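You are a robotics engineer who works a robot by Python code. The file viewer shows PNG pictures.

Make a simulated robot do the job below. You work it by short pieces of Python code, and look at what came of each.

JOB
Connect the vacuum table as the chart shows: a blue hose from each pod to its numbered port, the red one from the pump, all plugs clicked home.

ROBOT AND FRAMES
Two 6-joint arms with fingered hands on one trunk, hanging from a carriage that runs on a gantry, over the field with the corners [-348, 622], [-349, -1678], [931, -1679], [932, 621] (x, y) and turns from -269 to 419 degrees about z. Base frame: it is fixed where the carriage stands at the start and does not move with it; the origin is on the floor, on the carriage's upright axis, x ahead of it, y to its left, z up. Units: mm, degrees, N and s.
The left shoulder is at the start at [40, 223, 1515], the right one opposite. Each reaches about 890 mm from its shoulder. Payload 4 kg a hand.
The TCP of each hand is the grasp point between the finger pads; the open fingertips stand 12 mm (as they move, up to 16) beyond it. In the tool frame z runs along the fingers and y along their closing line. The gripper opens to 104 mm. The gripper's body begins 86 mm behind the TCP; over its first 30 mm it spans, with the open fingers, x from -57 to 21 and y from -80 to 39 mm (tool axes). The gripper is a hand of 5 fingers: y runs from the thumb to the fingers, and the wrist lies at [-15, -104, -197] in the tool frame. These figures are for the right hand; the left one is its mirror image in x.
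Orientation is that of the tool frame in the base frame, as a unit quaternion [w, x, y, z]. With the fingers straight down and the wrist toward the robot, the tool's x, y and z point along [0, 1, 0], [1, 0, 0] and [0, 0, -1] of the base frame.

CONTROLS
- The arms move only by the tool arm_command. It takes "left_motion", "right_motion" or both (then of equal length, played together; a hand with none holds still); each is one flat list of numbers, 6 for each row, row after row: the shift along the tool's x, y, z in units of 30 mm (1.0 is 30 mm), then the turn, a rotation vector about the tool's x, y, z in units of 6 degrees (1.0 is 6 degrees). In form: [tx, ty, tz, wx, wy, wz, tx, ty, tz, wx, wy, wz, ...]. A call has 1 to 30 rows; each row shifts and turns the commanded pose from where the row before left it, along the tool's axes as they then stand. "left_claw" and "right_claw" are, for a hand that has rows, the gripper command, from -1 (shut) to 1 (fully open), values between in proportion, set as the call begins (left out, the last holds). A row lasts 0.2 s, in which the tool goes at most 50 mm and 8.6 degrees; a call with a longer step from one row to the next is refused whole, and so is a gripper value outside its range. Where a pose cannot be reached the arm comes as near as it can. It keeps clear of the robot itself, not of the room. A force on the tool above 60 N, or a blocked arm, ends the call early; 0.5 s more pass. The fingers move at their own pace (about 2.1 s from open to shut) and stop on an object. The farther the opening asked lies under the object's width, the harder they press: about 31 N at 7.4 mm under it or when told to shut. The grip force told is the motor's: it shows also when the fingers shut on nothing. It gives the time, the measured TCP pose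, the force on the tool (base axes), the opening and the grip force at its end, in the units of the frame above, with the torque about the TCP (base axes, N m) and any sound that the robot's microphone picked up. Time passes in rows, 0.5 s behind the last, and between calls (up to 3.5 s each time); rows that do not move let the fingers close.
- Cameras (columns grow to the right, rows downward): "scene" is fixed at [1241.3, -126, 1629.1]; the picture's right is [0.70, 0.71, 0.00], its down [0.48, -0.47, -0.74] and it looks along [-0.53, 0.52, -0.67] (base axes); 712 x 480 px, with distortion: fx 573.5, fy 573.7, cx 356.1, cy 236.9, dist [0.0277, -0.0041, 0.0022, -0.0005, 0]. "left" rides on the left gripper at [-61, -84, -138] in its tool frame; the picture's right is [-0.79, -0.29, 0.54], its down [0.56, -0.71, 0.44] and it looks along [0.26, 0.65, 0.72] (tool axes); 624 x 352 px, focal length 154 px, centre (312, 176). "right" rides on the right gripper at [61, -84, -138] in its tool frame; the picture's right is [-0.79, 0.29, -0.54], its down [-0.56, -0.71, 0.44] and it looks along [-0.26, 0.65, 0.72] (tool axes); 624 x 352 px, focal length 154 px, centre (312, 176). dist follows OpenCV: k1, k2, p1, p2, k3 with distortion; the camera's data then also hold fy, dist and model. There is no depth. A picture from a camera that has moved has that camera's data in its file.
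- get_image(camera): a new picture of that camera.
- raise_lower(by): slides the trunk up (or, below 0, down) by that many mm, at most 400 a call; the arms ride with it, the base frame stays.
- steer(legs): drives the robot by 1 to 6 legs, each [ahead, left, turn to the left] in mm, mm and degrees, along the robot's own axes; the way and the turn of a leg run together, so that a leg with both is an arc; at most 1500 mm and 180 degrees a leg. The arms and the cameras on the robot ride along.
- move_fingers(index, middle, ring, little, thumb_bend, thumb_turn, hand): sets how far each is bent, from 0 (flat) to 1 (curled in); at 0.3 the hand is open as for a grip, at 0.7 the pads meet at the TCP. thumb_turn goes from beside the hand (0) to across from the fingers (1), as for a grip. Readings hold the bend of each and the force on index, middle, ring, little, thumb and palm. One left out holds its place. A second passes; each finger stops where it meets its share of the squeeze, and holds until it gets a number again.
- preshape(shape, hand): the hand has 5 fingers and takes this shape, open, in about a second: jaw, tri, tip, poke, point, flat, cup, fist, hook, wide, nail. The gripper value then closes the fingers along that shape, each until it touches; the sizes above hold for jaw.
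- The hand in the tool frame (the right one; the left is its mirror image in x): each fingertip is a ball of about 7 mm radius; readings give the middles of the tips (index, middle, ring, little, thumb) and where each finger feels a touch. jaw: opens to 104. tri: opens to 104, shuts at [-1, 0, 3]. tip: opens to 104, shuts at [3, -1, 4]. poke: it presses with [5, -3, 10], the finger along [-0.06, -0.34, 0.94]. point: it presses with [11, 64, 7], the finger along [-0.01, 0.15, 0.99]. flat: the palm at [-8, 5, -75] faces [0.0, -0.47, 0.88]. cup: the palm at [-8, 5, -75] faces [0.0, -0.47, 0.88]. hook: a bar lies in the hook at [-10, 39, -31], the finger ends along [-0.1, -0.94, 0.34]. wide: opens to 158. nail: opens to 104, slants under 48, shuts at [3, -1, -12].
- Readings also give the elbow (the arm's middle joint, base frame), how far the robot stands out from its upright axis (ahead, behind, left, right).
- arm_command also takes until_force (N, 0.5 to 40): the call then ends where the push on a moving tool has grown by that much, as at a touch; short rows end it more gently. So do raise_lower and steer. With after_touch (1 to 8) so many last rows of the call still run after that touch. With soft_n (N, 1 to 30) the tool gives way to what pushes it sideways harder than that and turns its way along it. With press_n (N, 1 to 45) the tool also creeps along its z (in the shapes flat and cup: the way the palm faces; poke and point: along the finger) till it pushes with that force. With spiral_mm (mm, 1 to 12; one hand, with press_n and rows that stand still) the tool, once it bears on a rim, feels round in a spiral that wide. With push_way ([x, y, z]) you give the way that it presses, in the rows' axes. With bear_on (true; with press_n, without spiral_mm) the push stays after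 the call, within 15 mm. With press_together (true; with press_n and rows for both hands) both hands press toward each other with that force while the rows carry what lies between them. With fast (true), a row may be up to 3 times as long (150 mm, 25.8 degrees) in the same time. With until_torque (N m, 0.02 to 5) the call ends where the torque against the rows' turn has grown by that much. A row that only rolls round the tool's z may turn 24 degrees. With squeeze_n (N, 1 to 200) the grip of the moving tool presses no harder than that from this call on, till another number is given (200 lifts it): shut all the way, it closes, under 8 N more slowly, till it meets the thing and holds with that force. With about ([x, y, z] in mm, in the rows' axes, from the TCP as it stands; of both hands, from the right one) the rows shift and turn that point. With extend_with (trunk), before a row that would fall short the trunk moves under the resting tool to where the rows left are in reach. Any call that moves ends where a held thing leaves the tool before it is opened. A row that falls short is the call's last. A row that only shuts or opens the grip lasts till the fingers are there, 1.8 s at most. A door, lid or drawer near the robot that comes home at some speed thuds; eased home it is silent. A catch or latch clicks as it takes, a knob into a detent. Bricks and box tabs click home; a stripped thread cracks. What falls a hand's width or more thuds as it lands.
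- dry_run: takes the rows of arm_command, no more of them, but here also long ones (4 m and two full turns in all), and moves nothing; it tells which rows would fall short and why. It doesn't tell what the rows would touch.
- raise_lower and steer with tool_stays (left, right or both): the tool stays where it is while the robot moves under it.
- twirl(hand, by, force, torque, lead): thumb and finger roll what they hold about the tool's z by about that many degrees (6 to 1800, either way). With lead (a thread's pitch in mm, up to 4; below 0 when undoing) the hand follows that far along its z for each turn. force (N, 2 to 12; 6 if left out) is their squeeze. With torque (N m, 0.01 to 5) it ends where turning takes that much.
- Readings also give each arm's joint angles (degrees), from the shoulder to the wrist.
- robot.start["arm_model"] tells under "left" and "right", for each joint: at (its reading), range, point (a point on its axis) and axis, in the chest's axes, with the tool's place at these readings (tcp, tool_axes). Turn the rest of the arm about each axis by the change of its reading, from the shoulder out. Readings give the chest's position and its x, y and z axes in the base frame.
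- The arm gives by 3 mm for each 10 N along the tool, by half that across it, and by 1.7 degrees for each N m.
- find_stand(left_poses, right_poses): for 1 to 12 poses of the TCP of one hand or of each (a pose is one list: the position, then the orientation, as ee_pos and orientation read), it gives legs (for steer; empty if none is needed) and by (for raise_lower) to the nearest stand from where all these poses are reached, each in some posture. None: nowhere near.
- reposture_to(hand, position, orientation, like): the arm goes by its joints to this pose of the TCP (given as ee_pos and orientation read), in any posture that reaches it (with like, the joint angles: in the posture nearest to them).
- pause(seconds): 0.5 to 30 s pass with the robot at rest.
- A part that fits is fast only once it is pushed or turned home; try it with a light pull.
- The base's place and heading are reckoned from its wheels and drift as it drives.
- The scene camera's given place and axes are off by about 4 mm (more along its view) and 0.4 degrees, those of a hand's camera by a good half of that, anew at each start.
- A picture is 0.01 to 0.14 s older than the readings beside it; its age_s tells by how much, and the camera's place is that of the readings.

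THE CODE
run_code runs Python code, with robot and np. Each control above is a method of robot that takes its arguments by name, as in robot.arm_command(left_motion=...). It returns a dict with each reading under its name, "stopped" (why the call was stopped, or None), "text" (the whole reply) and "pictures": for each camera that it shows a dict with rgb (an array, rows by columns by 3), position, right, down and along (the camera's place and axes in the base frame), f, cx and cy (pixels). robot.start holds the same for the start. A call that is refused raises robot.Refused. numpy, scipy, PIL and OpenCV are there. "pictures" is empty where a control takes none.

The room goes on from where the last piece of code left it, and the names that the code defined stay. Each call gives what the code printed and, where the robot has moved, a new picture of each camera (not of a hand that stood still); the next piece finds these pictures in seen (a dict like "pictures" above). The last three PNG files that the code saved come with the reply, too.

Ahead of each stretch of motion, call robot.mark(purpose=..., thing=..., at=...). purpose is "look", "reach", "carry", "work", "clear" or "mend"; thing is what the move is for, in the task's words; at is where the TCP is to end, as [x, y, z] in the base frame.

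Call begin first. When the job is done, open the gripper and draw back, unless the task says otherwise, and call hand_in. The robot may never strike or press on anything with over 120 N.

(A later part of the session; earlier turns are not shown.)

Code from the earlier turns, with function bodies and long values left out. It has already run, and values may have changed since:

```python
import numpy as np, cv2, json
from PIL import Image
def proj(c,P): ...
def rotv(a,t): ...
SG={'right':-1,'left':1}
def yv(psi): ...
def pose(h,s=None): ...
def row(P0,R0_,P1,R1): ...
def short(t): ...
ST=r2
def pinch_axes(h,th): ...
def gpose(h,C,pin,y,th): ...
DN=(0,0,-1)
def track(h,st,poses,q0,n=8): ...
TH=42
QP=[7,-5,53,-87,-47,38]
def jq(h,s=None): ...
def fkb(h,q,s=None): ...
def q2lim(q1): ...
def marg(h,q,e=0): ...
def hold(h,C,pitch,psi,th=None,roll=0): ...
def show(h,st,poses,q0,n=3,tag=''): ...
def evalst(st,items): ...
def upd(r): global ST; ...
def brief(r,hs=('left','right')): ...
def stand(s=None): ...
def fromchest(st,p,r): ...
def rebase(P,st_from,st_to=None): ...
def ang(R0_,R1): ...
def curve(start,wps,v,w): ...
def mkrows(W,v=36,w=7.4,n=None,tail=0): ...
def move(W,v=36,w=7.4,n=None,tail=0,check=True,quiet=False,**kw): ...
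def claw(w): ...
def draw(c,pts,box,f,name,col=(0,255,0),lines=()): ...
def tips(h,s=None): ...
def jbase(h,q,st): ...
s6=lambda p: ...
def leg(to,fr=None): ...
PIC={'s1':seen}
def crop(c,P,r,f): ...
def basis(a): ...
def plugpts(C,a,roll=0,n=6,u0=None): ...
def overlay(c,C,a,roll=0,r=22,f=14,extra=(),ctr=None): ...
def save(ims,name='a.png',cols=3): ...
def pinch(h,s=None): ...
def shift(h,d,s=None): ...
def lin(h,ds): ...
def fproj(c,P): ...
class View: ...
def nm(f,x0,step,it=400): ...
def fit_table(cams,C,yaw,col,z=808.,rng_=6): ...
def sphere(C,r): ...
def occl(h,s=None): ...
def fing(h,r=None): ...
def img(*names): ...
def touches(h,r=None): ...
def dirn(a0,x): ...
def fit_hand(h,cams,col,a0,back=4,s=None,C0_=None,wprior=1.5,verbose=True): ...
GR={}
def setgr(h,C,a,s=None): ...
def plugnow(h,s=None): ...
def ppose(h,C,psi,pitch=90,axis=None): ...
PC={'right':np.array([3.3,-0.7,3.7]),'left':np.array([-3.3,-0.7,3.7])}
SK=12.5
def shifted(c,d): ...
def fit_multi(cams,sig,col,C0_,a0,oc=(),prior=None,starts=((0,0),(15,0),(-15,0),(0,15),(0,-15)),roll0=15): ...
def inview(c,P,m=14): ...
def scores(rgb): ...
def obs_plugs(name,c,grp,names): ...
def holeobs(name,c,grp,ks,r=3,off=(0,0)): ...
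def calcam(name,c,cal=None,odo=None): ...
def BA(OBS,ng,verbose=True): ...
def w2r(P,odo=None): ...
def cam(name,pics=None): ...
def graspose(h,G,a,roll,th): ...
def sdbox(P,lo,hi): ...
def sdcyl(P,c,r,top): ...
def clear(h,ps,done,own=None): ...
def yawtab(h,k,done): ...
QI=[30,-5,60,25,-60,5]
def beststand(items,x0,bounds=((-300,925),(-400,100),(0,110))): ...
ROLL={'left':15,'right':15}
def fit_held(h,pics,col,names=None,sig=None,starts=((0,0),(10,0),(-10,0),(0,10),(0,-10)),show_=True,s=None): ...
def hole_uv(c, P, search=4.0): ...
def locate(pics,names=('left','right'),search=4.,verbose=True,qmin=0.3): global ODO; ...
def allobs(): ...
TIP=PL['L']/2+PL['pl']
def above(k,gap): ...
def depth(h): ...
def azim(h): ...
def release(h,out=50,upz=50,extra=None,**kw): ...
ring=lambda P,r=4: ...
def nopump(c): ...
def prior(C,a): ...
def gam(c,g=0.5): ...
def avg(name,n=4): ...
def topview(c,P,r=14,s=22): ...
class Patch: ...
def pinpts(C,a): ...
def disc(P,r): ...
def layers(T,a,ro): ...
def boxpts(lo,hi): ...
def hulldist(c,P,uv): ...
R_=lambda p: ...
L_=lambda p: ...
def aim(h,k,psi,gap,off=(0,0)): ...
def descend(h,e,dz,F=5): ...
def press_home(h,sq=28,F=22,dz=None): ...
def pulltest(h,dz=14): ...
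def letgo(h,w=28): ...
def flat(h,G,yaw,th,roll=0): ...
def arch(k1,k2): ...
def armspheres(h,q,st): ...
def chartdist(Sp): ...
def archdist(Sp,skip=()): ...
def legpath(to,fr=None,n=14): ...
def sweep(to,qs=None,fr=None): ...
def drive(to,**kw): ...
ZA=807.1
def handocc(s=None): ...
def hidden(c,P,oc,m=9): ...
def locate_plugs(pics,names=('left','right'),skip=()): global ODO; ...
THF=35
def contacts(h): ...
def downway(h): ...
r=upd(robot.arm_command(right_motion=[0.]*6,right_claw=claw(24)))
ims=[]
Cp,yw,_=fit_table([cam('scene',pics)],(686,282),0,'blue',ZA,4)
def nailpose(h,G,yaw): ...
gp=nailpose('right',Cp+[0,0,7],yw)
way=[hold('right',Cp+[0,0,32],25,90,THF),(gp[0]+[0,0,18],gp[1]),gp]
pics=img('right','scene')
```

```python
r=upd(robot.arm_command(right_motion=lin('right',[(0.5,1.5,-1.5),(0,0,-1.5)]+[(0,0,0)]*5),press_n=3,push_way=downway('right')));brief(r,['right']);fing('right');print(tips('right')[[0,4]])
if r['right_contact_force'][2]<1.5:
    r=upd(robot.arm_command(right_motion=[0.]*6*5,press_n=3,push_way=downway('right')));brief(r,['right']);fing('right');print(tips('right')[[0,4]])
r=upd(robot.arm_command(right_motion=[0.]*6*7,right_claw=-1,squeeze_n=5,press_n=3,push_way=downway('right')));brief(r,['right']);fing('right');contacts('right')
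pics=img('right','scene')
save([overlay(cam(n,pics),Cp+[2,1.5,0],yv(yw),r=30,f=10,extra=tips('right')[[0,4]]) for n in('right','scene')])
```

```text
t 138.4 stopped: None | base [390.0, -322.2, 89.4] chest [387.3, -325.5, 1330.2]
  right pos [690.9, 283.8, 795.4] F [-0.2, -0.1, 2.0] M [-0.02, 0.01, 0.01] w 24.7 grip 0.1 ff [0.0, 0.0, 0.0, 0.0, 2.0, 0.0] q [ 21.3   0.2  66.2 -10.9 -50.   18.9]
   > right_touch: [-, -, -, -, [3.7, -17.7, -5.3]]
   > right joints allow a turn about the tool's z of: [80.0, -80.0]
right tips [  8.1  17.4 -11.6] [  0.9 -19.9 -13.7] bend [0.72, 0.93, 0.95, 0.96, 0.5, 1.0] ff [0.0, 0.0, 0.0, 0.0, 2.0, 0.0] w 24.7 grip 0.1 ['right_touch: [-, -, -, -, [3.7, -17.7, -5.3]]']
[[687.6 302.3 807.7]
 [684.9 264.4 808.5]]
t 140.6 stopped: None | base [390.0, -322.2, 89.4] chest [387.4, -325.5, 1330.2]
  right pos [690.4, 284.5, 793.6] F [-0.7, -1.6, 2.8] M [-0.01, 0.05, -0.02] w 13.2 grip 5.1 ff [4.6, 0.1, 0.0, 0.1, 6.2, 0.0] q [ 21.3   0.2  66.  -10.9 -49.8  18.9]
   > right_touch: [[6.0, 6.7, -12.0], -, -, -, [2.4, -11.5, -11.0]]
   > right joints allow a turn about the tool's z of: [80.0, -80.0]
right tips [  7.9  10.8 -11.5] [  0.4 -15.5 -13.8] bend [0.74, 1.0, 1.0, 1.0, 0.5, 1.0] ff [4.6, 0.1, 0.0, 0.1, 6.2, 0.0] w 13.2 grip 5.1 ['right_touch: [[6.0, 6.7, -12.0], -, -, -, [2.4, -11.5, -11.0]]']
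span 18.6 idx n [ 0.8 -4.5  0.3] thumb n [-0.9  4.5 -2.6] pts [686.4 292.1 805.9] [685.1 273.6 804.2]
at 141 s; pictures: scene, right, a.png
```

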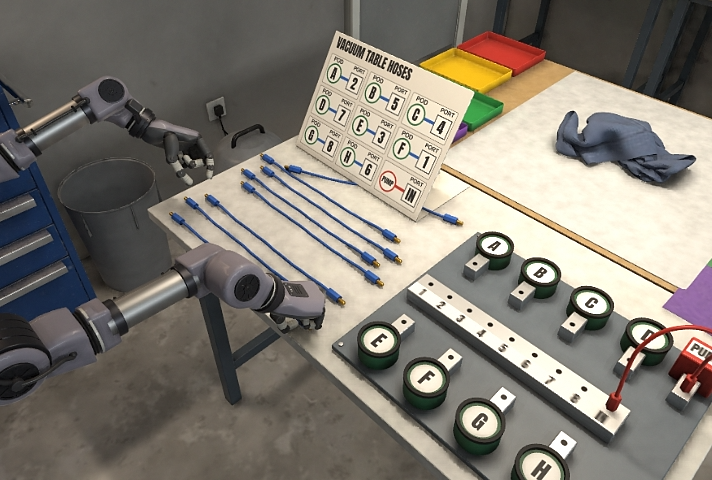

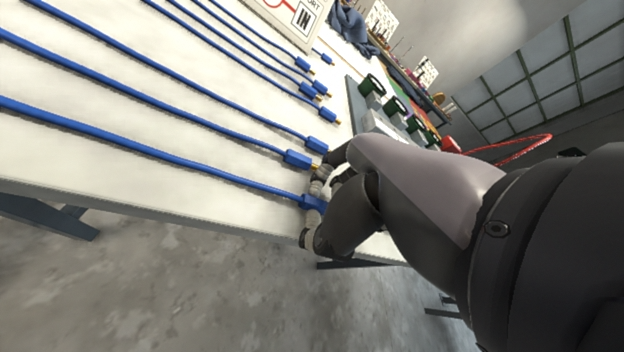

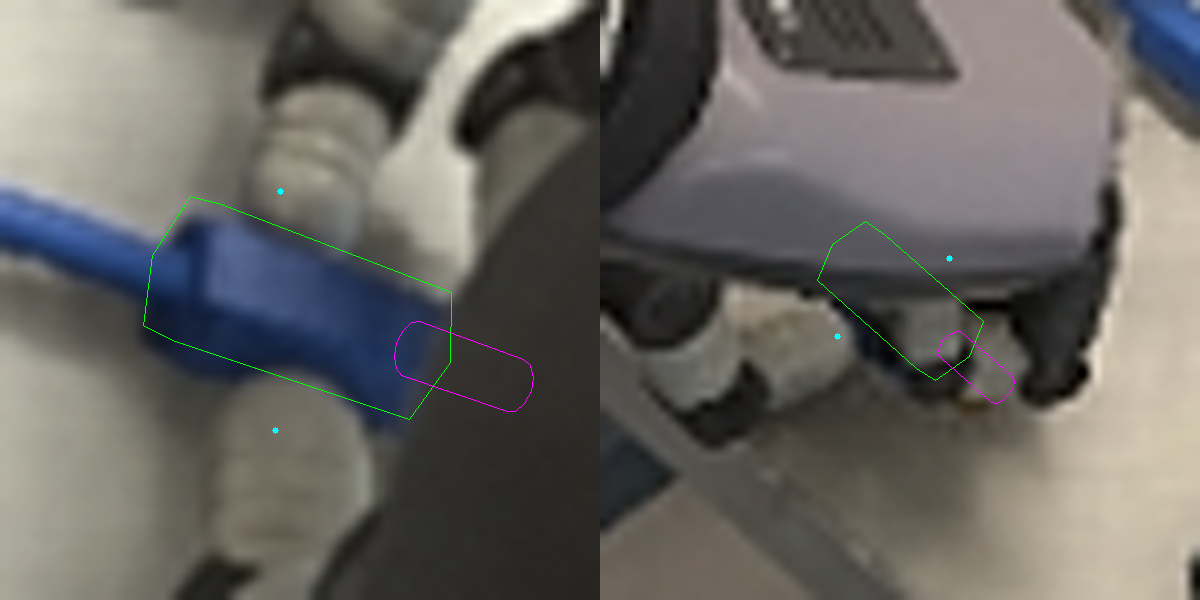

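```python
robot.mark(purpose='carry',thing='blue hose',at=[685,284,820])
r=upd(robot.arm_command(right_motion=lin('right',[(0,0,6),(-1,0,8),(-1,0,8),(-1,0,8)])));brief(r,['right']);fing('right');contacts('right')
def tipped(yaw,pitch): return yv(yaw)*np.cos(np.radians(pitch))+np.array(DN)*np.sin(np.radians(pitch))
st=stand()
for dx in (0,50):
  s2=(st[0]+dx,st[1],st[2],st[3])
  for pitch in (40,50,60):
    a=tipped(180,pitch);T=np.array([262,273,802.]);G=T-a*(TIP+4)
    ms=[round(float(evalst(s2,[('left',[graspose('left',G,a,ro,40)],[30,-8,55,-10,-55,10])])[0]),1) for ro in(-30,-15,0,15,30)]
    Rr=T-a*43;A=Rr+372*np.array([np.cos(np.radians(pitch)),0,np.sin(np.radians(pitch))])+[14,0,0]
    mA,qA=evalst(s2,[('right',[nailpose('right',A,0)],[40,-10,70,-10,-80,10])])
    print(dx,pitch,ms,A,round(mA,1),qA)
```

```text
t 141.8 stopped: None | base [390.0, -322.2, 89.4] chest [387.3, -325.5, 1330.2]
  right pos [686.4, 282.1, 823.4] F [-0.5, 0.1, -0.3] M [0.03, -0.01, 0.03] w 12.3 grip 4.9 ff [3.5, 0.1, 0.0, 0.1, 3.5, 0.0] q [ 20.6  -0.3  72.6 -10.7 -55.8  17.7]
   > right_touch: [[5.4, 6.6, -12.5], -, -, -, [1.7, -10.7, -13.9]]
   > right joints allow a turn about the tool's z of: [90.0, -90.0]
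right tips [  7.9  10.8 -11.5] [  0.4 -15.5 -13.8] bend [0.74, 1.0, 1.0, 1.0, 0.5, 1.0] ff [3.5, 0.1, 0.0, 0.1, 3.5, 0.0] w 12.3 grip 4.9 ['right_touch: [[5.4, 6.6, -12.5], -, -, -, [1.7, -10.7, -13.9]]']
span 17.7 idx n [ 1.3 -4.7  0.8] thumb n [0.  5.  0.3] pts [683.  289.5 836.1] [682.  271.8 837. ]
0 40 [-12.1, -13.0, -10.9, -6.5, -0.6] [ 593.9  273.  1068.8] 0.8 [array([ 32.4, -15.9,  98.2, -24. , -92. ,   8.4])]
0 50 [-11.8, -11.2, -8.3, -3.7, 1.9] [ 542.8  273.  1119.9] -5.6 [array([ 37.9, -23. ,  96.7, -33. , -95.5,   7.4])]
0 60 [-10.5, -8.6, -4.9, 0.3, 5.7] [ 483.5  273.  1161.4] -14.9 [array([ 42.8, -23. ,  93.4, -42.5, -97.2,   8. ])]
50 40 [-7.5, -7.8, -6.1, -2.1, 3.0] [ 593.9  273.  1068.8] -7.6 [array([ 32.2, -23. ,  95.4, -32. , -88.7,   8.9])]
50 50 [-6.9, -6.0, -3.2, 1.4, 6.4] [ 542.8  273.  1119.9] -15.4 [array([ 37.6, -23. ,  93.8, -40.8, -92.4,   8.6])]
50 60 [-5.5, -2.9, 0.9, 6.0, 10.8] [ 483.5  273.  1161.4] -24.4 [array([ 42.5, -23. ,  90.9, -50.2, -95. ,   9.6])]
at 142 s; pictures: scene, right
```

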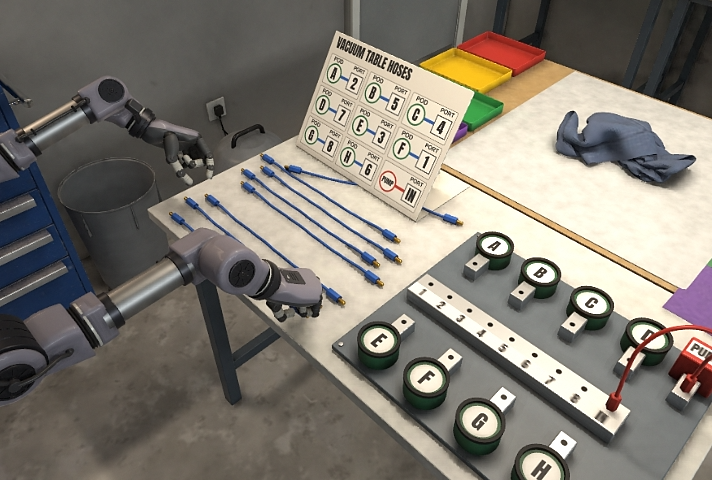

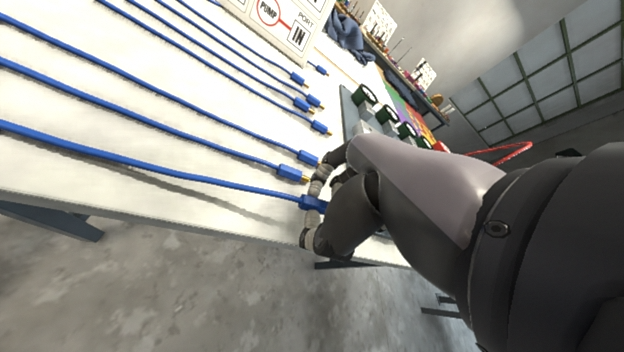

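```python
def rotabout(ps,P,axis,deg):
    Rr=rotv(axis,deg);return P+Rr@(ps[0]-P),Rr@ps[1]
def seq_items(y,pitch,lam,rolls=(30,10)):
    c_,s_=np.cos(np.radians(pitch)),np.sin(np.radians(pitch))
    aL=tipped(180,pitch);T=np.array([262,y,802.]);G=T-aL*(TIP+4);A=T-aL*43+368*np.array([c_,0,s_])+[14,0,0]
    it=[('left',[graspose('left',G,aL,ro,40) for ro in rolls],[35,-8,50,-10,-55,10]),('right',[rotabout(nailpose('right',A,0),A,(0,1,0),lam)],[40,-10,70,-10,-80,10])]
    aR=tipped(0,pitch);T=np.array([700,y,802.]);G=T-aR*(TIP+4);B=T-aR*43+365*np.array([-c_,0,s_])-[12,0,8]
    it+=[('right',[graspose('right',G,aR,ro,40) for ro in rolls],[35,-8,50,-10,-55,10]),('left',[hold('left',B,50,90,40)],[40,-10,70,10,-80,10])]
    return it
for pitch,lam in((33,20),(42,25)):
    it=seq_items(278,pitch,lam);st,m=beststand(it,(470,-385,90),((-300,925),(-700,100),(60,120)));print(pitch,np.array(st),m,[round(float(evalst(st,[i])[0]),1) for i in it]);print(np.array(evalst(st,it)[1]))
```

```text
33 [ 519. -371.   92. 1330.] 1.0 [1.4, 1.0, 2.6, 1.0]
[[ 58.4 -10.1   6.1 -26.3 -51.1   6.7]
 [ 36.5 -11.9  43.2 -36.6 -53.5  17.6]
 [ 33.6 -16.3  87.  -10.2 -82.6  25.3]
 [ 51.4 -13.2  19.5 -28.9 -59.4  10.1]
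 [ 35.1 -15.4  43.8 -42.6 -56.2  24.6]
 [ 37.8 -18.4  79.5 -24.9 -81.8  12.7]]
42 [ 537. -373.   94. 1330.] -1.6 [-17.8, -1.3, 4.0, -2.0]
[[  72.3   -7.5    2.   -12.5  -38.5   -0.6]
 [  36.2    3.6   56.2 -164.    60.   172. ]
 [  37.3  -20.4   89.   -11.7  -87.4   29.9]
 [  46.1  -10.3   34.4  -16.4  -65.     3.3]
 [  32.9  -13.    52.4  -29.7  -58.9   20.1]
 [  43.3  -23.    77.6  -28.6  -85.7   12.1]]
at 142 s; pictures: none, as the robot has not moved
```

```python
robot.mark(purpose='mend',thing='blue hose plug',at=[688,286,796])
r=upd(robot.arm_command(right_motion=lin('right',[(1,1,-10),(1,1,-9),(1,0,-6),(0,0,-2)])));print(r['right_contact_force'],r['right_ee_pos'])
r=upd(robot.arm_command(right_motion=[0.]*6,right_claw=claw(24)))
Cp=np.array([686,283,ZA])
gp=flat('right',Cp+[-3,0,30],0,40,-2)
move({'right':[shift('right',(0,0,25)),gp]},v=22,quiet=True)
r=upd(robot.preshape(shape='tip',hand='right'))
r=upd(robot.arm_command(right_motion=[0.]*6,right_claw=claw(22),squeeze_n=6));fing('right')
pics=img('right','scene')
Cp,yw,_=fit_table([cam('scene',pics)],(686,283),0,'blue',ZA,4);print(Cp,yw,fit_table([cam('right',pics)],Cp,0,'blue',808.5,3))
save([overlay(cam(n,pics),Cp,yv(yw),r=30,f=10,extra=tips('right')[[0,4]]) for n in('right','scene')])
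```

```text
[0.4, -0.3, -0.6] [691.0, 285.7, 797.9]
right tips [ 6.2 14.4  2.8] [  0.3 -16.    2.4] bend [0.66, 0.94, 0.96, 0.97, 0.61, 1.0] ff [0.0, 0.0, 0.1, 0.1, 0.1, 0.1] w 23.0 grip 0.0 []
[685.1 280.7 807.1] -1.2735318231402055 (array([682. , 280.1, 808.5]), np.float64(4.780293833567948), np.float64(211.7189103635443))
at 150 s; pictures: scene, right, a.png
```

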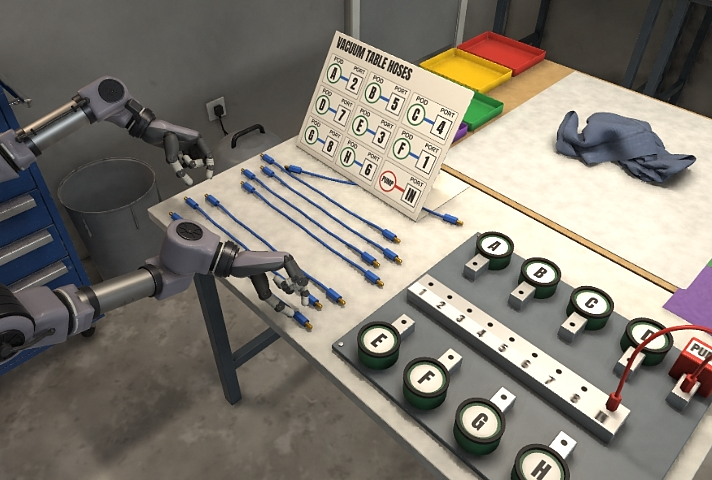

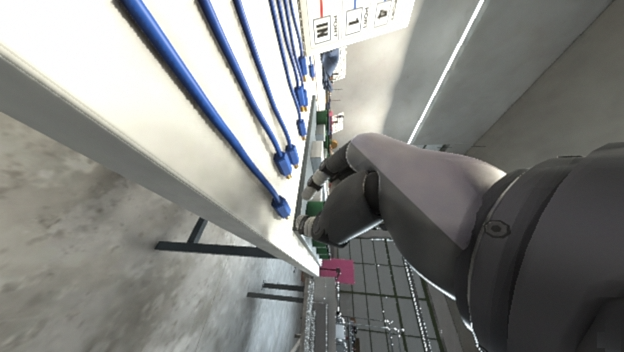

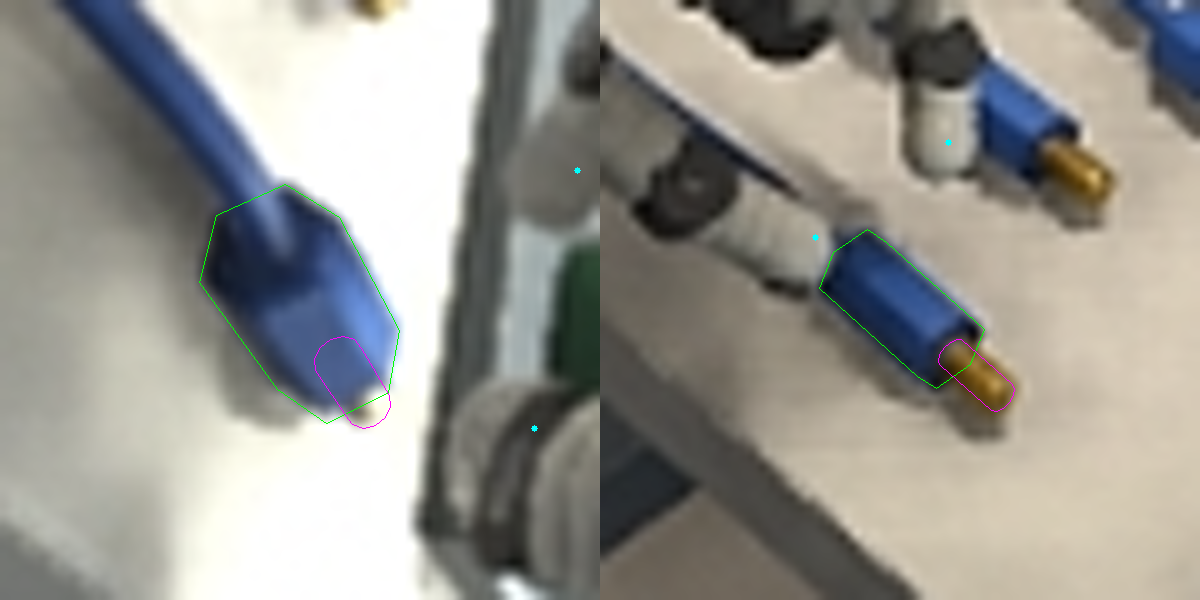

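```python
robot.mark(purpose='reach',thing='blue hose plug',at=[681,281,813])
gp=flat('right',Cp+[-3,0,4],0,40,-2)
move({'right':[gp]},n=4,quiet=True);e=gp[0]-pose('right')[0];print(e)
r=upd(robot.arm_command(right_motion=lin('right',[(e[0],e[1],-1.5),(0,0,-1.5)]+[(0,0,0)]*4),press_n=4,push_way=downway('right')));brief(r,['right']);fing('right');print(tips('right')[[0,4]])
if r['right_contact_force'][2]<2.8:
    r=upd(robot.arm_command(right_motion=[0.]*6*4,press_n=4,push_way=downway('right')));brief(r,['right']);fing('right');print(tips('right')[[0,4]])
r=upd(robot.arm_command(right_motion=[0.]*6*7,right_claw=-1,squeeze_n=6,press_n=4,push_way=downway('right')));brief(r,['right']);fing('right');contacts('right');print(tips('right')[[0,4]])
pics=img('right','scene')
save([overlay(cam(n,pics),Cp,yv(0),r=30,f=10,extra=tips('right')[[0,4]]) for n in('right','scene')])
```

```text
[-1.8  0.8 -0.1]
t 153.1 stopped: None | base [390.0, -322.2, 89.4] chest [387.6, -325.5, 1330.3]
  right pos [680.3, 281.8, 814.6] F [1.0, -2.2, 4.7] M [-0.12, -0.07, 0.05] w 23.2 grip 0.1 ff [0.0, 0.1, 0.1, 0.1, 5.3, 0.0] q [ 24.8  -9.4  39.  -89.6 -51.5  51.3]
   > right_touch: [-, -, -, -, [2.9, -22.5, 12.2]]
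   > right joints allow a turn about the tool's z of: [20.0, -100.0]
right tips [ 7.3 17.   3.9] [ -1.2 -18.6   3.8] bend [0.62, 0.93, 0.95, 0.96, 0.61, 1.0] ff [0.0, 0.1, 0.1, 0.1, 5.3, 0.0] w 23.2 grip 0.1 ['right_touch: [-, -, -, -, [2.9, -22.5, 12.2]]']
[[681.1 300.1 810. ]
 [681.4 263.5 809.4]]
t 155.7 stopped: None | base [390.0, -322.2, 89.4] chest [387.2, -325.3, 1330.2]
  right pos [680.5, 282.2, 813.3] F [-1.5, 0.4, 2.4] M [0.03, -0.01, 0.01] w 9.6 grip 6.3 ff [7.5, 0.0, 0.1, 0.1, 5.6, 0.0] q [ 24.7  -9.4  39.  -89.7 -51.3  51.8]
   > right_touch: [[7.1, 7.9, 6.2], -, -, -, [0.6, -8.8, 5.2]]
   > right joints allow a turn about the tool's z of: [20.0, -100.0]
right tips [ 6.2 11.9  3.9] [ -1.7 -13.7   2.7] bend [0.66, 1.0, 1.0, 1.0, 0.66, 1.0] ff [7.5, 0.0, 0.1, 0.1, 5.6, 0.0] w 9.6 grip 6.3 ['right_touch: [[7.1, 7.9, 6.2], -, -, -, [0.6, -8.8, 5.2]]']
span 17.9 idx n [ 0.6 -3.6 -3. ] thumb n [ 1.2  5.4 -2.3] pts [681.9 291.7 805.7] [682.9 273.9 807.7]
[[681.3 295.3 808.6]
 [681.7 268.6 810. ]]
at 156 s; pictures: scene, right, a.png
```

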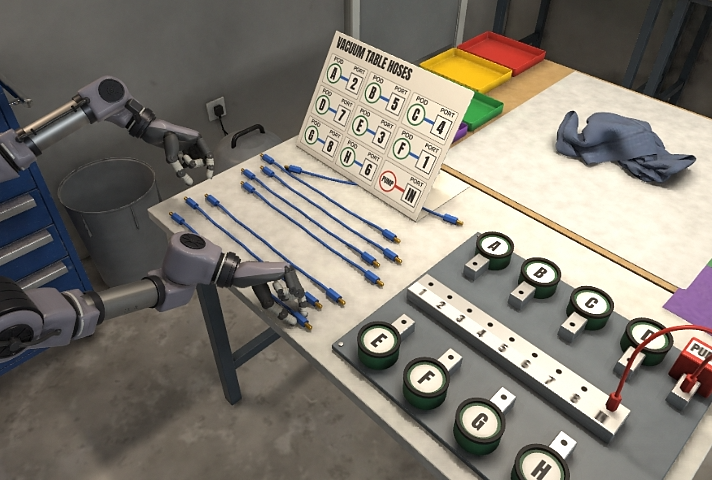

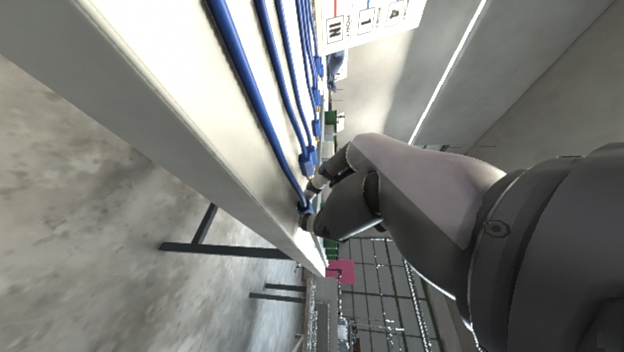

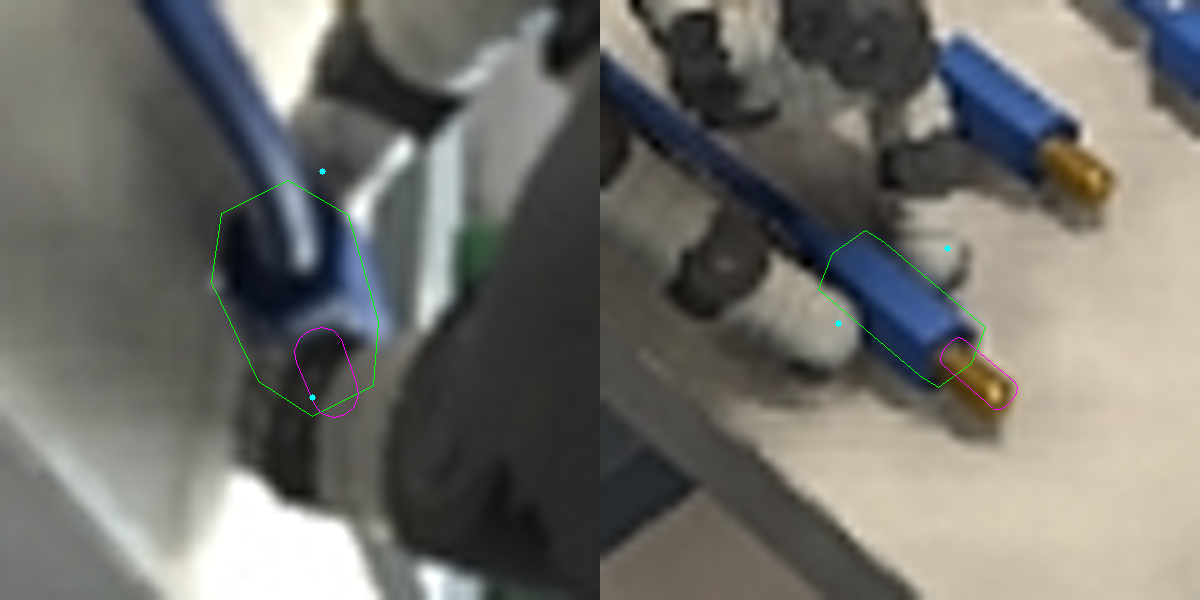

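```python
import inspect
pics=img('scene','left','right')
brief(ST);fing('right');contacts('right');print(tips('right'))
c=cam('right',pics)
G=np.array([685,281,807.])
im1,_=crop(c,G,40,8)
im2,_=crop(cam('scene',pics),G,40,8)
save([im1,im2],'a.png')
Image.fromarray(pics['scene']['rgb']).resize((1424,960)).save('b.png')
Image.fromarray(np.vstack([pics['left']['rgb'],pics['right']['rgb']])).resize((1248,1408)).save('c.png')
print(TH,SK,PC,GR,ROLL)
```

```text
t 155.7 stopped: None | base [390.0, -322.2, 89.4] chest [387.2, -325.3, 1330.2]
  left pos [323.9, 323.4, 919.0] F [0.1, 0.4, 0.8] M [-0.02, 0.0, -0.03] w 29.8 grip 0.1 ff [0.1, 0.0, 0.0, 0.1, 0.0, 0.0] q [ 33.3  -6.   69.4  32.1 -70.1  15.5]
  right pos [680.5, 282.2, 813.3] F [-1.5, 0.4, 2.4] M [0.03, -0.01, 0.01] w 9.6 grip 6.3 ff [7.5, 0.0, 0.1, 0.1, 5.6, 0.0] q [ 24.7  -9.4  39.  -89.7 -51.3  51.8]
   > right_touch: [[7.1, 7.9, 6.2], -, -, -, [0.6, -8.8, 5.2]]
   > right joints allow a turn about the tool's z of: [20.0, -100.0]
right tips [ 6.2 11.9  3.9] [ -1.7 -13.7   2.7] bend [0.66, 1.0, 1.0, 1.0, 0.66, 1.0] ff [7.5, 0.0, 0.1, 0.1, 5.6, 0.0] w 9.6 grip 6.3 ['right_touch: [[7.1, 7.9, 6.2], -, -, -, [0.6, -8.8, 5.2]]']
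span 17.9 idx n [ 0.6 -3.6 -3. ] thumb n [ 1.2  5.4 -2.3] pts [681.9 291.7 805.7] [682.9 273.9 807.7]
[[681.3 295.3 808.6]
 [640.9 275.4 858. ]
 [646.4 269.1 873.9]
 [651.2 262.3 888.8]
 [681.7 268.6 810. ]]
42 12.5 {'right': array([ 3.3, -0.7,  3.7]), 'left': array([-3.3, -0.7,  3.7])} {'left': (array([1.3, 1.3, 6.3]), array([0.7, 0.2, 0.7])), 'right': (array([ 1.6, -0.3,  6.2]), array([-0.6,  0.1,  0.8]))} {'left': np.float64(84.37072165606853), 'right': np.float64(16.973572631362384)}
at 156 s; pictures: a.png, b.png, c.png
```

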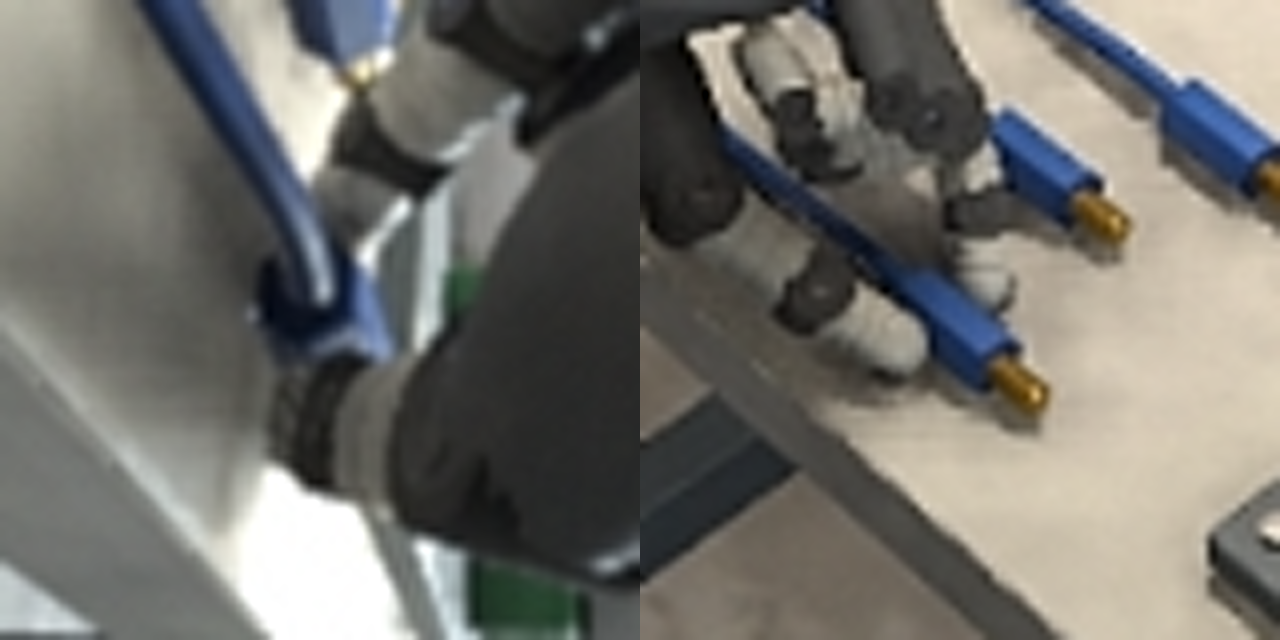

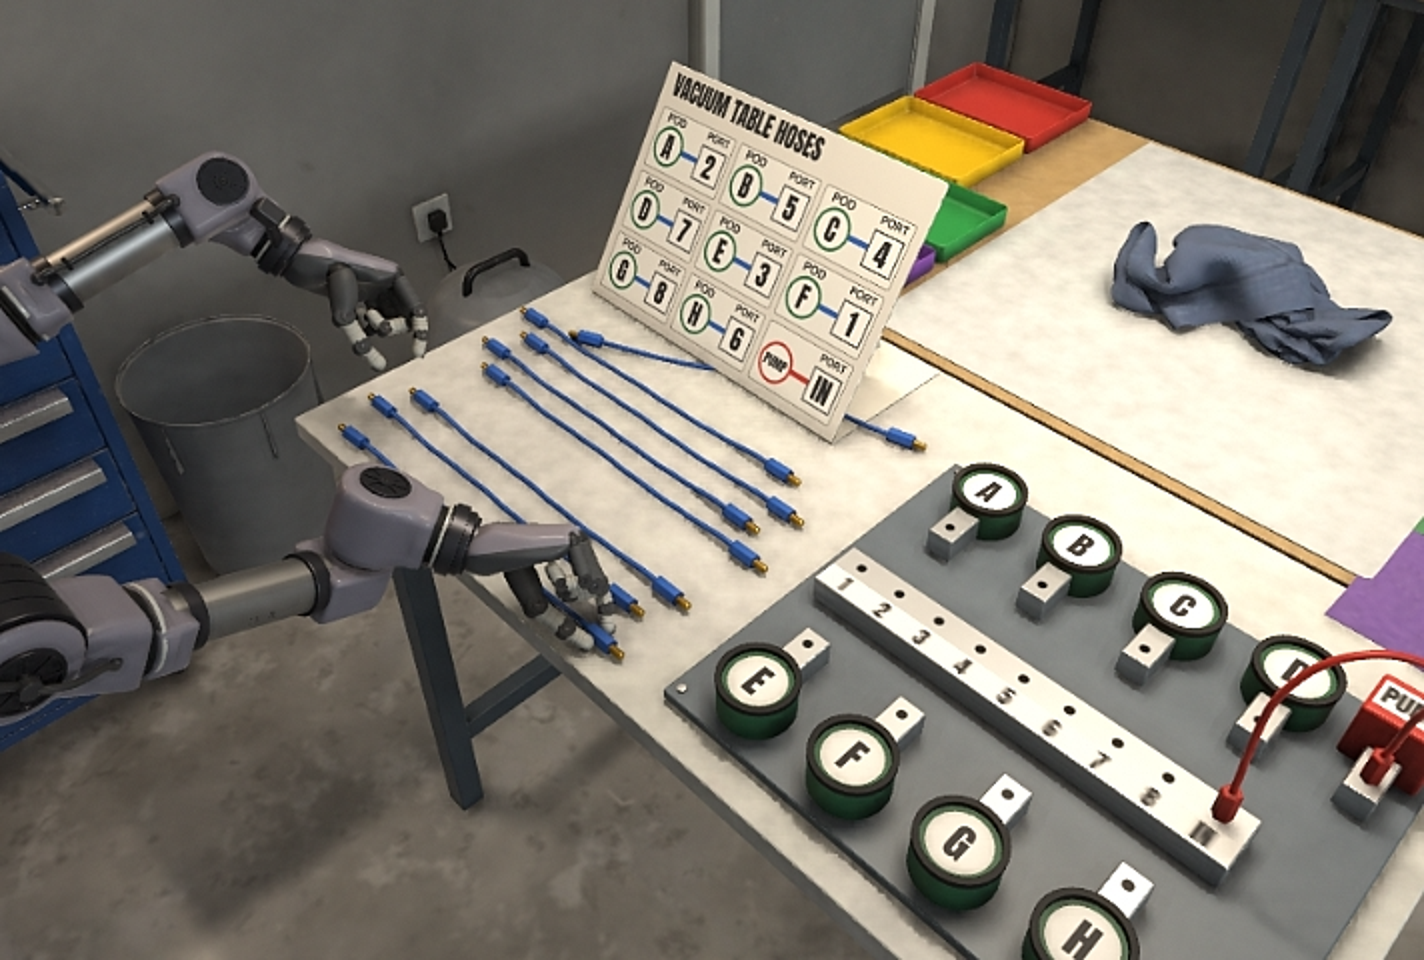

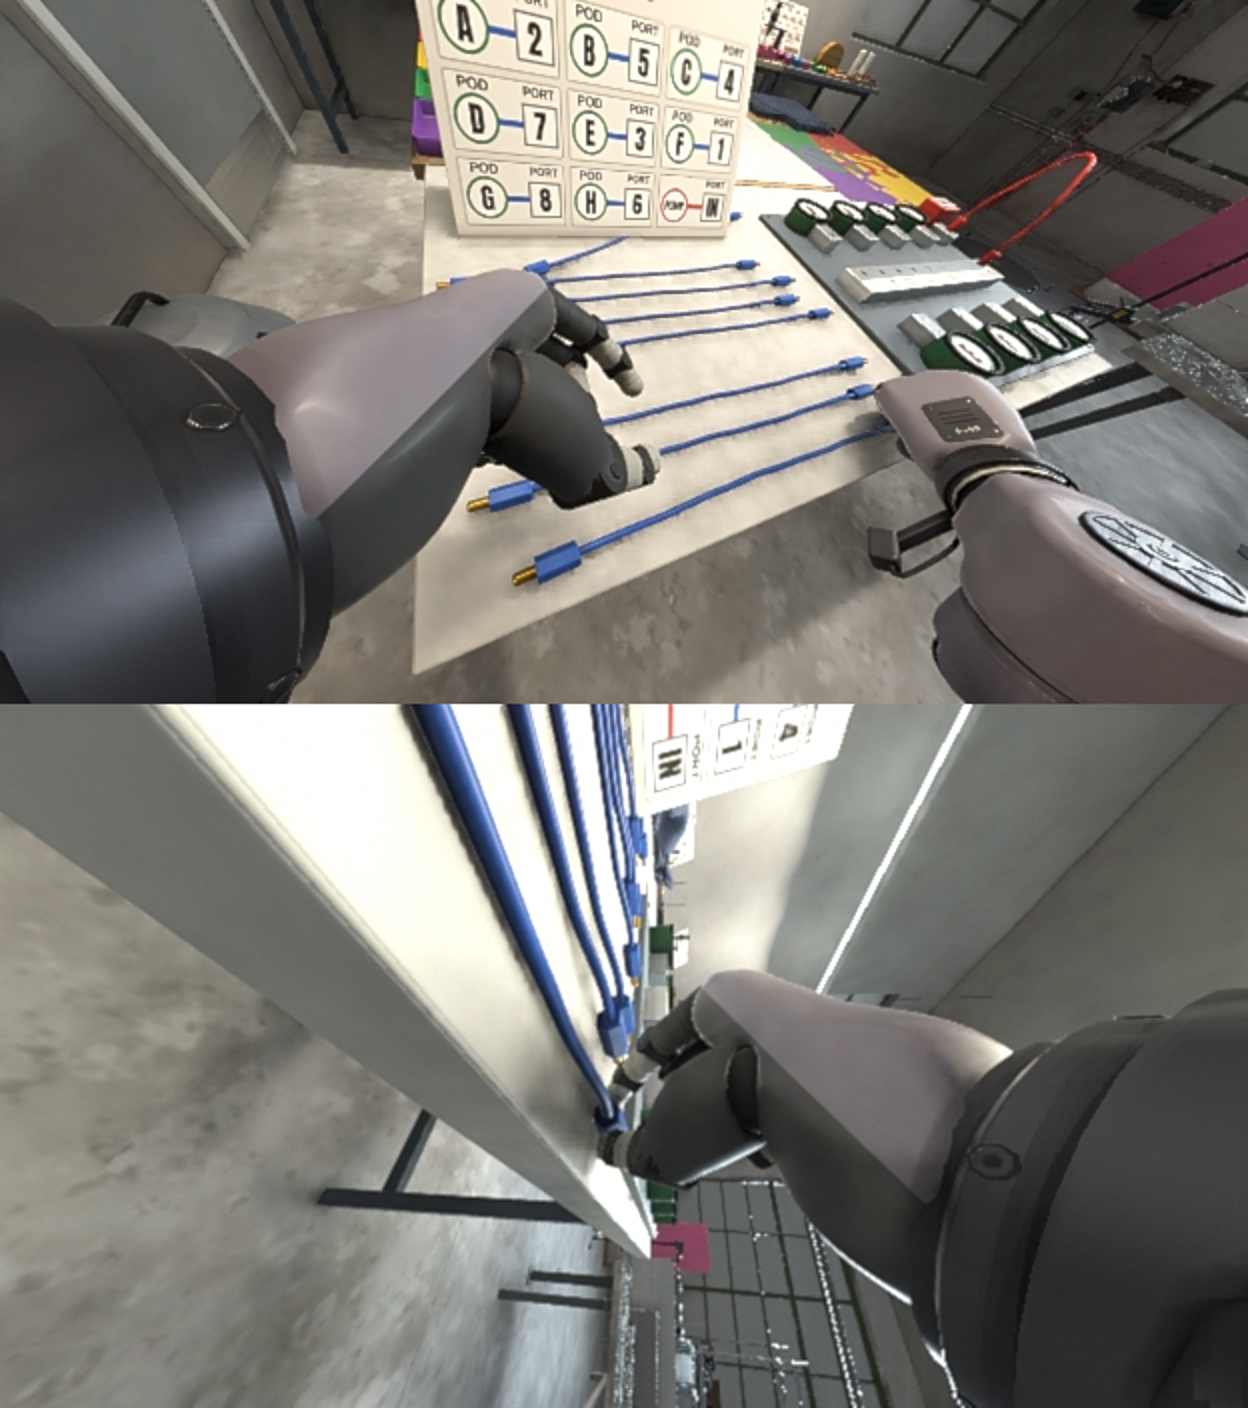

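```python
robot.mark(purpose='reach',thing='blue hose for pod G, right plug',at=[680.5,282,811])
r=upd(robot.arm_command(right_motion=[0.]*18,right_claw=-1,squeeze_n=5,press_n=8,push_way=downway('right')))
brief(r,['right']);fing('right');contacts('right');print(tips('right')[[0,4]])
```

```text
t 156.6 stopped: None | base [390.0, -322.2, 89.4] chest [387.6, -325.2, 1330.4]
  right pos [680.3, 282.5, 813.2] F [-1.1, -2.2, 8.3] M [0.08, 0.0, 0.02] w 9.5 grip 5.1 ff [13.3, 0.0, 0.0, 0.0, 6.4, 0.1] q [ 24.8  -9.4  38.5 -90.3 -51.4  52.5]
   > right_touch: [[8.2, 8.9, 8.9], -, -, -, [1.1, -9.7, 4.8]]
   > right joints allow a turn about the tool's z of: [20.0, -100.0]
right tips [ 6.1 10.8  3.2] [ -1.9 -15.4   3.3] bend [0.67, 1.0, 1.0, 1.0, 0.66, 1.0] ff [13.3, 0.0, 0.0, 0.0, 6.4, 0.1] w 9.5 grip 5.1 ['right_touch: [[8.2, 8.9, 8.9], -, -, -, [1.1, -9.7, 4.8]]']
span 20.3 idx n [ 2.8 -1.2 -5.6] thumb n [ 0.1  6.3 -2. ] pts [683.3 293.4 803.3] [682.  273.5 807.3]
[[680.5 294.5 808.9]
 [681.9 267.2 809.3]]
at 157 s; pictures: scene
```

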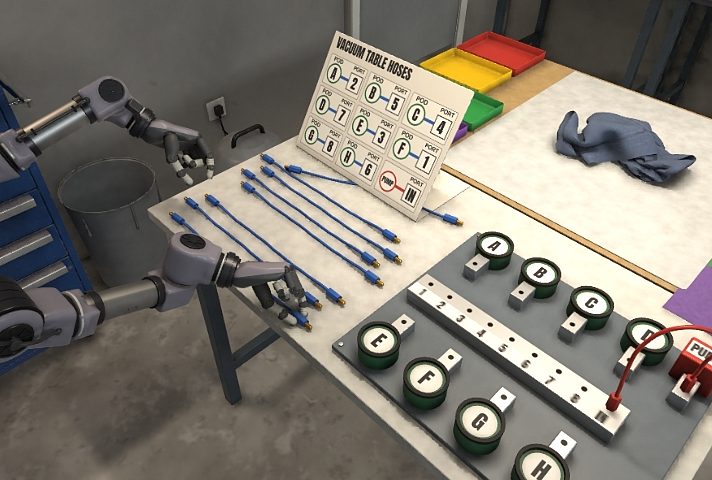

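```python
robot.mark(purpose='carry',thing='blue hose for pod G, right plug',at=[678,282,835])
r=upd(robot.arm_command(right_motion=lin('right',[(0,0,4),(-1,0,8),(-1,0,10)]),right_claw=-1,squeeze_n=6))
brief(r,['right']);fing('right');contacts('right');print(tips('right')[[0,4]])
pics=img('scene','right');G=pinch('right')
save([crop(cam('right',pics),G,40,8)[0],crop(cam('scene',pics),G,40,8)[0]],'a.png')
```

```text
t 157.8 stopped: None | base [390.0, -322.2, 89.4] chest [387.3, -325.5, 1330.2]
  right pos [678.1, 281.3, 831.7] F [0.0, 0.6, 0.8] M [0.02, -0.02, 0.02] w 12.7 grip 3.0 ff [2.9, 0.0, 0.0, 0.0, 2.8, 0.1] q [ 23.2 -10.3  44.8 -86.9 -52.   46.1]
   > right_touch: [[5.9, 7.4, 3.8], -, -, -, [1.6, -8.3, 5.4]]
   > right joints allow a turn about the tool's z of: [30.0, -100.0]
right tips [ 6.8 11.7  3.9] [ -1.2 -15.    3.2] bend [0.67, 0.98, 0.99, 1.0, 0.66, 1.0] ff [2.9, 0.0, 0.0, 0.0, 2.8, 0.1] w 12.7 grip 3.0 ['right_touch: [[5.9, 7.4, 3.8], -, -, -, [1.6, -8.3, 5.4]]']
span 16.4 idx n [-0.1 -4.4 -0.1] thumb n [ 0.9  7.2 -2.2] pts [678.3 290.  826.4] [680.1 273.7 825.4]
[[678.5 294.4 826.5]
 [679.2 266.5 827.6]]
at 158 s; pictures: scene, right, a.png
```

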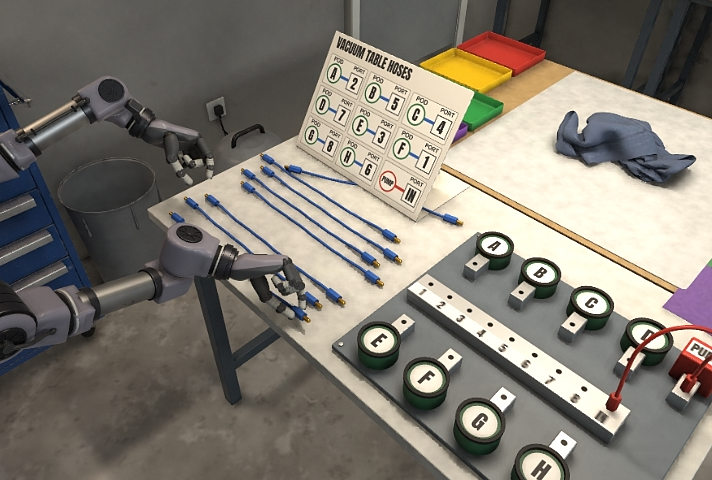

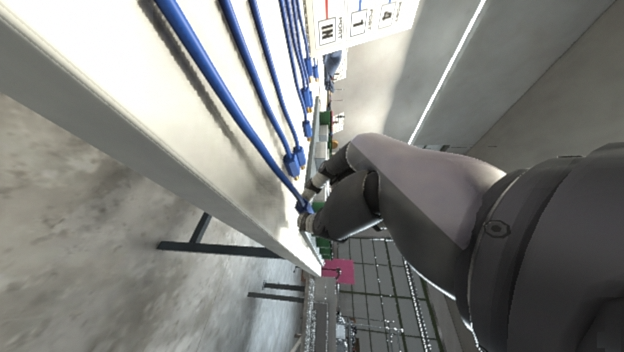

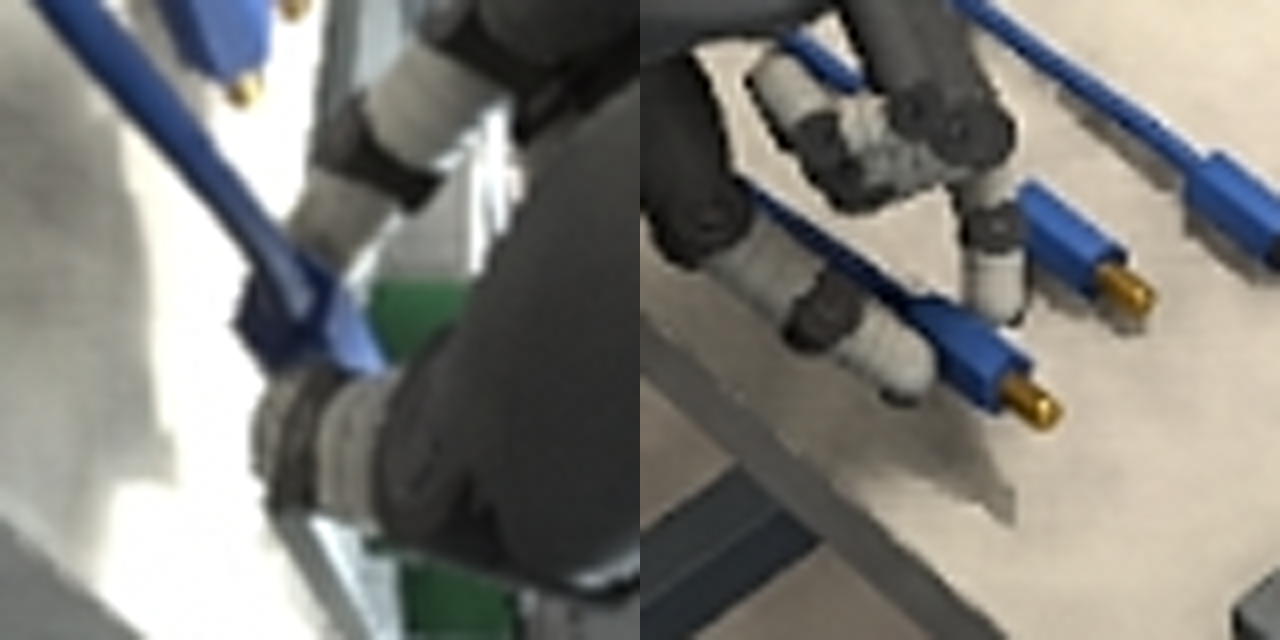

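```python
pics=img('scene','right','left')
setgr('right',pinch('right')+[3,0,-1],yv(0));ROLL['right']=0
C,a,ims=fit_held('right',pics,'blue',names=['right','scene'])
setgr('right',C,a)
save(ims,'a.png')
print(stand(),jq('right'),jq('left'))
print(QP,QI)
```

```text
C [684.7 279.1 827.3] axis [100.   3.   4.] roll -23 offs [ 0.1 -0.  -1.   1.1] score 171
  tool C [-1.4 -2.1  7.8] axis [-65.  18.  74.] back 5.8 off [-0.   1.6 -0. ] tilt 92.4
(387.3, -325.5, 89.41554487382234, 1330.2) [ 23.2 -10.3  44.8 -86.9 -52.   46.1] [ 33.3  -6.   69.4  32.1 -70.1  15.5]
[7, -5, 53, -87, -47, 38] [30, -5, 60, 25, -60, 5]
at 158 s; pictures: a.png
```

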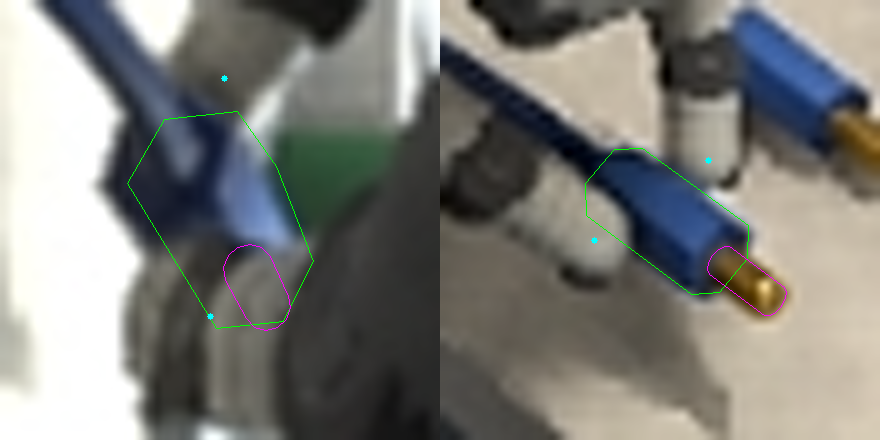

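```python
r=upd(robot.arm_command(right_motion=lin('right',[(-2,0,2),(-2,0,2),(-2,0,2)]),right_claw=-1,squeeze_n=12))
brief(r,['right']);fing('right');contacts('right');print(tips('right')[[0,4]])
pics=img('scene','right');G=pinch('right')
save([gam(crop(cam('right',pics),G,25,14)[0]),crop(cam('scene',pics),G,25,14)[0]],'a.png')
```

```text
t 158.7 stopped: None | base [390.0, -322.2, 89.4] chest [387.3, -325.4, 1330.3]
  right pos [671.8, 281.1, 837.7] F [0.7, -0.1, 0.8] M [0.02, 0.01, -0.02] w 11.3 grip 5.8 ff [4.7, 0.0, 0.0, 0.1, 4.5, 0.1] q [ 23.1 -11.1  46.  -86.7 -52.6  44.8]
   > right_touch: [[5.8, 6.6, 4.4], -, -, -, [1.0, -8.9, 5.2]]
   > right joints allow a turn about the tool's z of: [30.0, -100.0]
right tips [ 5.8 11.4  3.9] [ -1.  -14.2   3.3] bend [0.67, 1.0, 1.0, 1.0, 0.66, 1.0] ff [4.7, 0.0, 0.0, 0.1, 4.5, 0.1] w 11.3 grip 5.8 ['right_touch: [[5.8, 6.6, 4.4], -, -, -, [1.0, -8.9, 5.2]]']
span 16.2 idx n [-0.3 -4.6 -1.3] thumb n [ 0.9  5.7 -1.6] pts [672.5 289.  831.9] [673.9 272.8 831.9]
[[672.7 293.6 833.2]
 [673.  267.2 833.5]]
Traceback (most recent call last):
  File "code103", line 4, in <module>
    save([gam(crop(cam('right',pics),G,25,14)[0]),crop(cam('scene',pics),G,25,14)[0]],'a.png')
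          ~~~^^^^^^^^^^^^^^^^^^^^^^^^^^^^^^^^^^^^
  File "code69", line 4, in gam
    c=dict(c);c['rgb']=(255*(c['rgb']/255.)**g).astype('uint8');return c
ValueError: dictionary update sequence element #0 has length 700; 2 is required
at 159 s; pictures: scene, right
```

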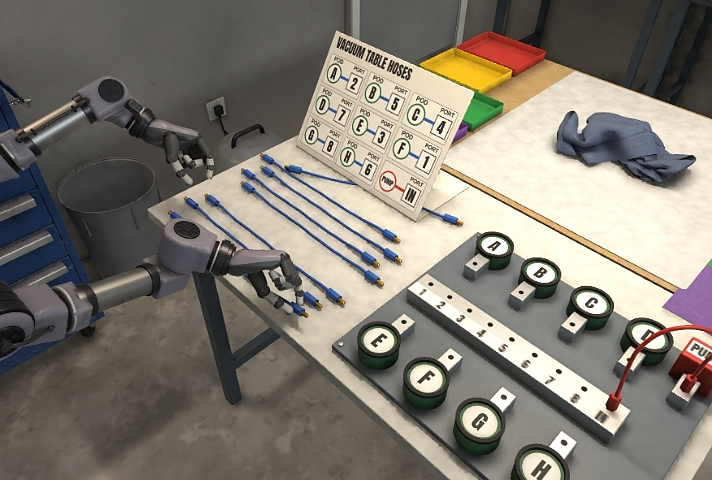

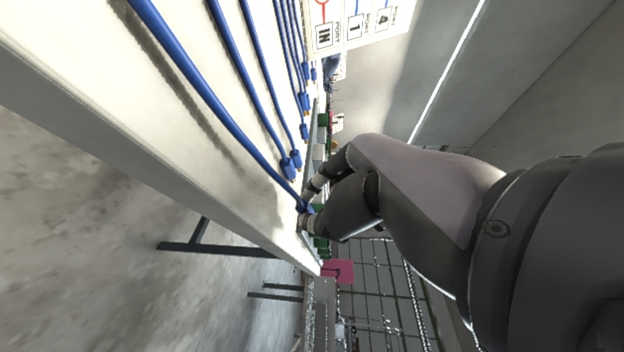

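```python
pics={'right':avg('right',4),'scene':avg('scene',4),'left':avg('left',4)};G=pinch('right')
save([crop(gam(cam('right',pics)),G,25,14)[0],crop(cam('scene',pics),G,25,14)[0]],'a.png')
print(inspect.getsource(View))
```

```text
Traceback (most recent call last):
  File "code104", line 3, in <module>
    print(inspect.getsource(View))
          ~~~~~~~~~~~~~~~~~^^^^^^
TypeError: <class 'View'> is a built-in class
at 159 s; pictures: a.png
```

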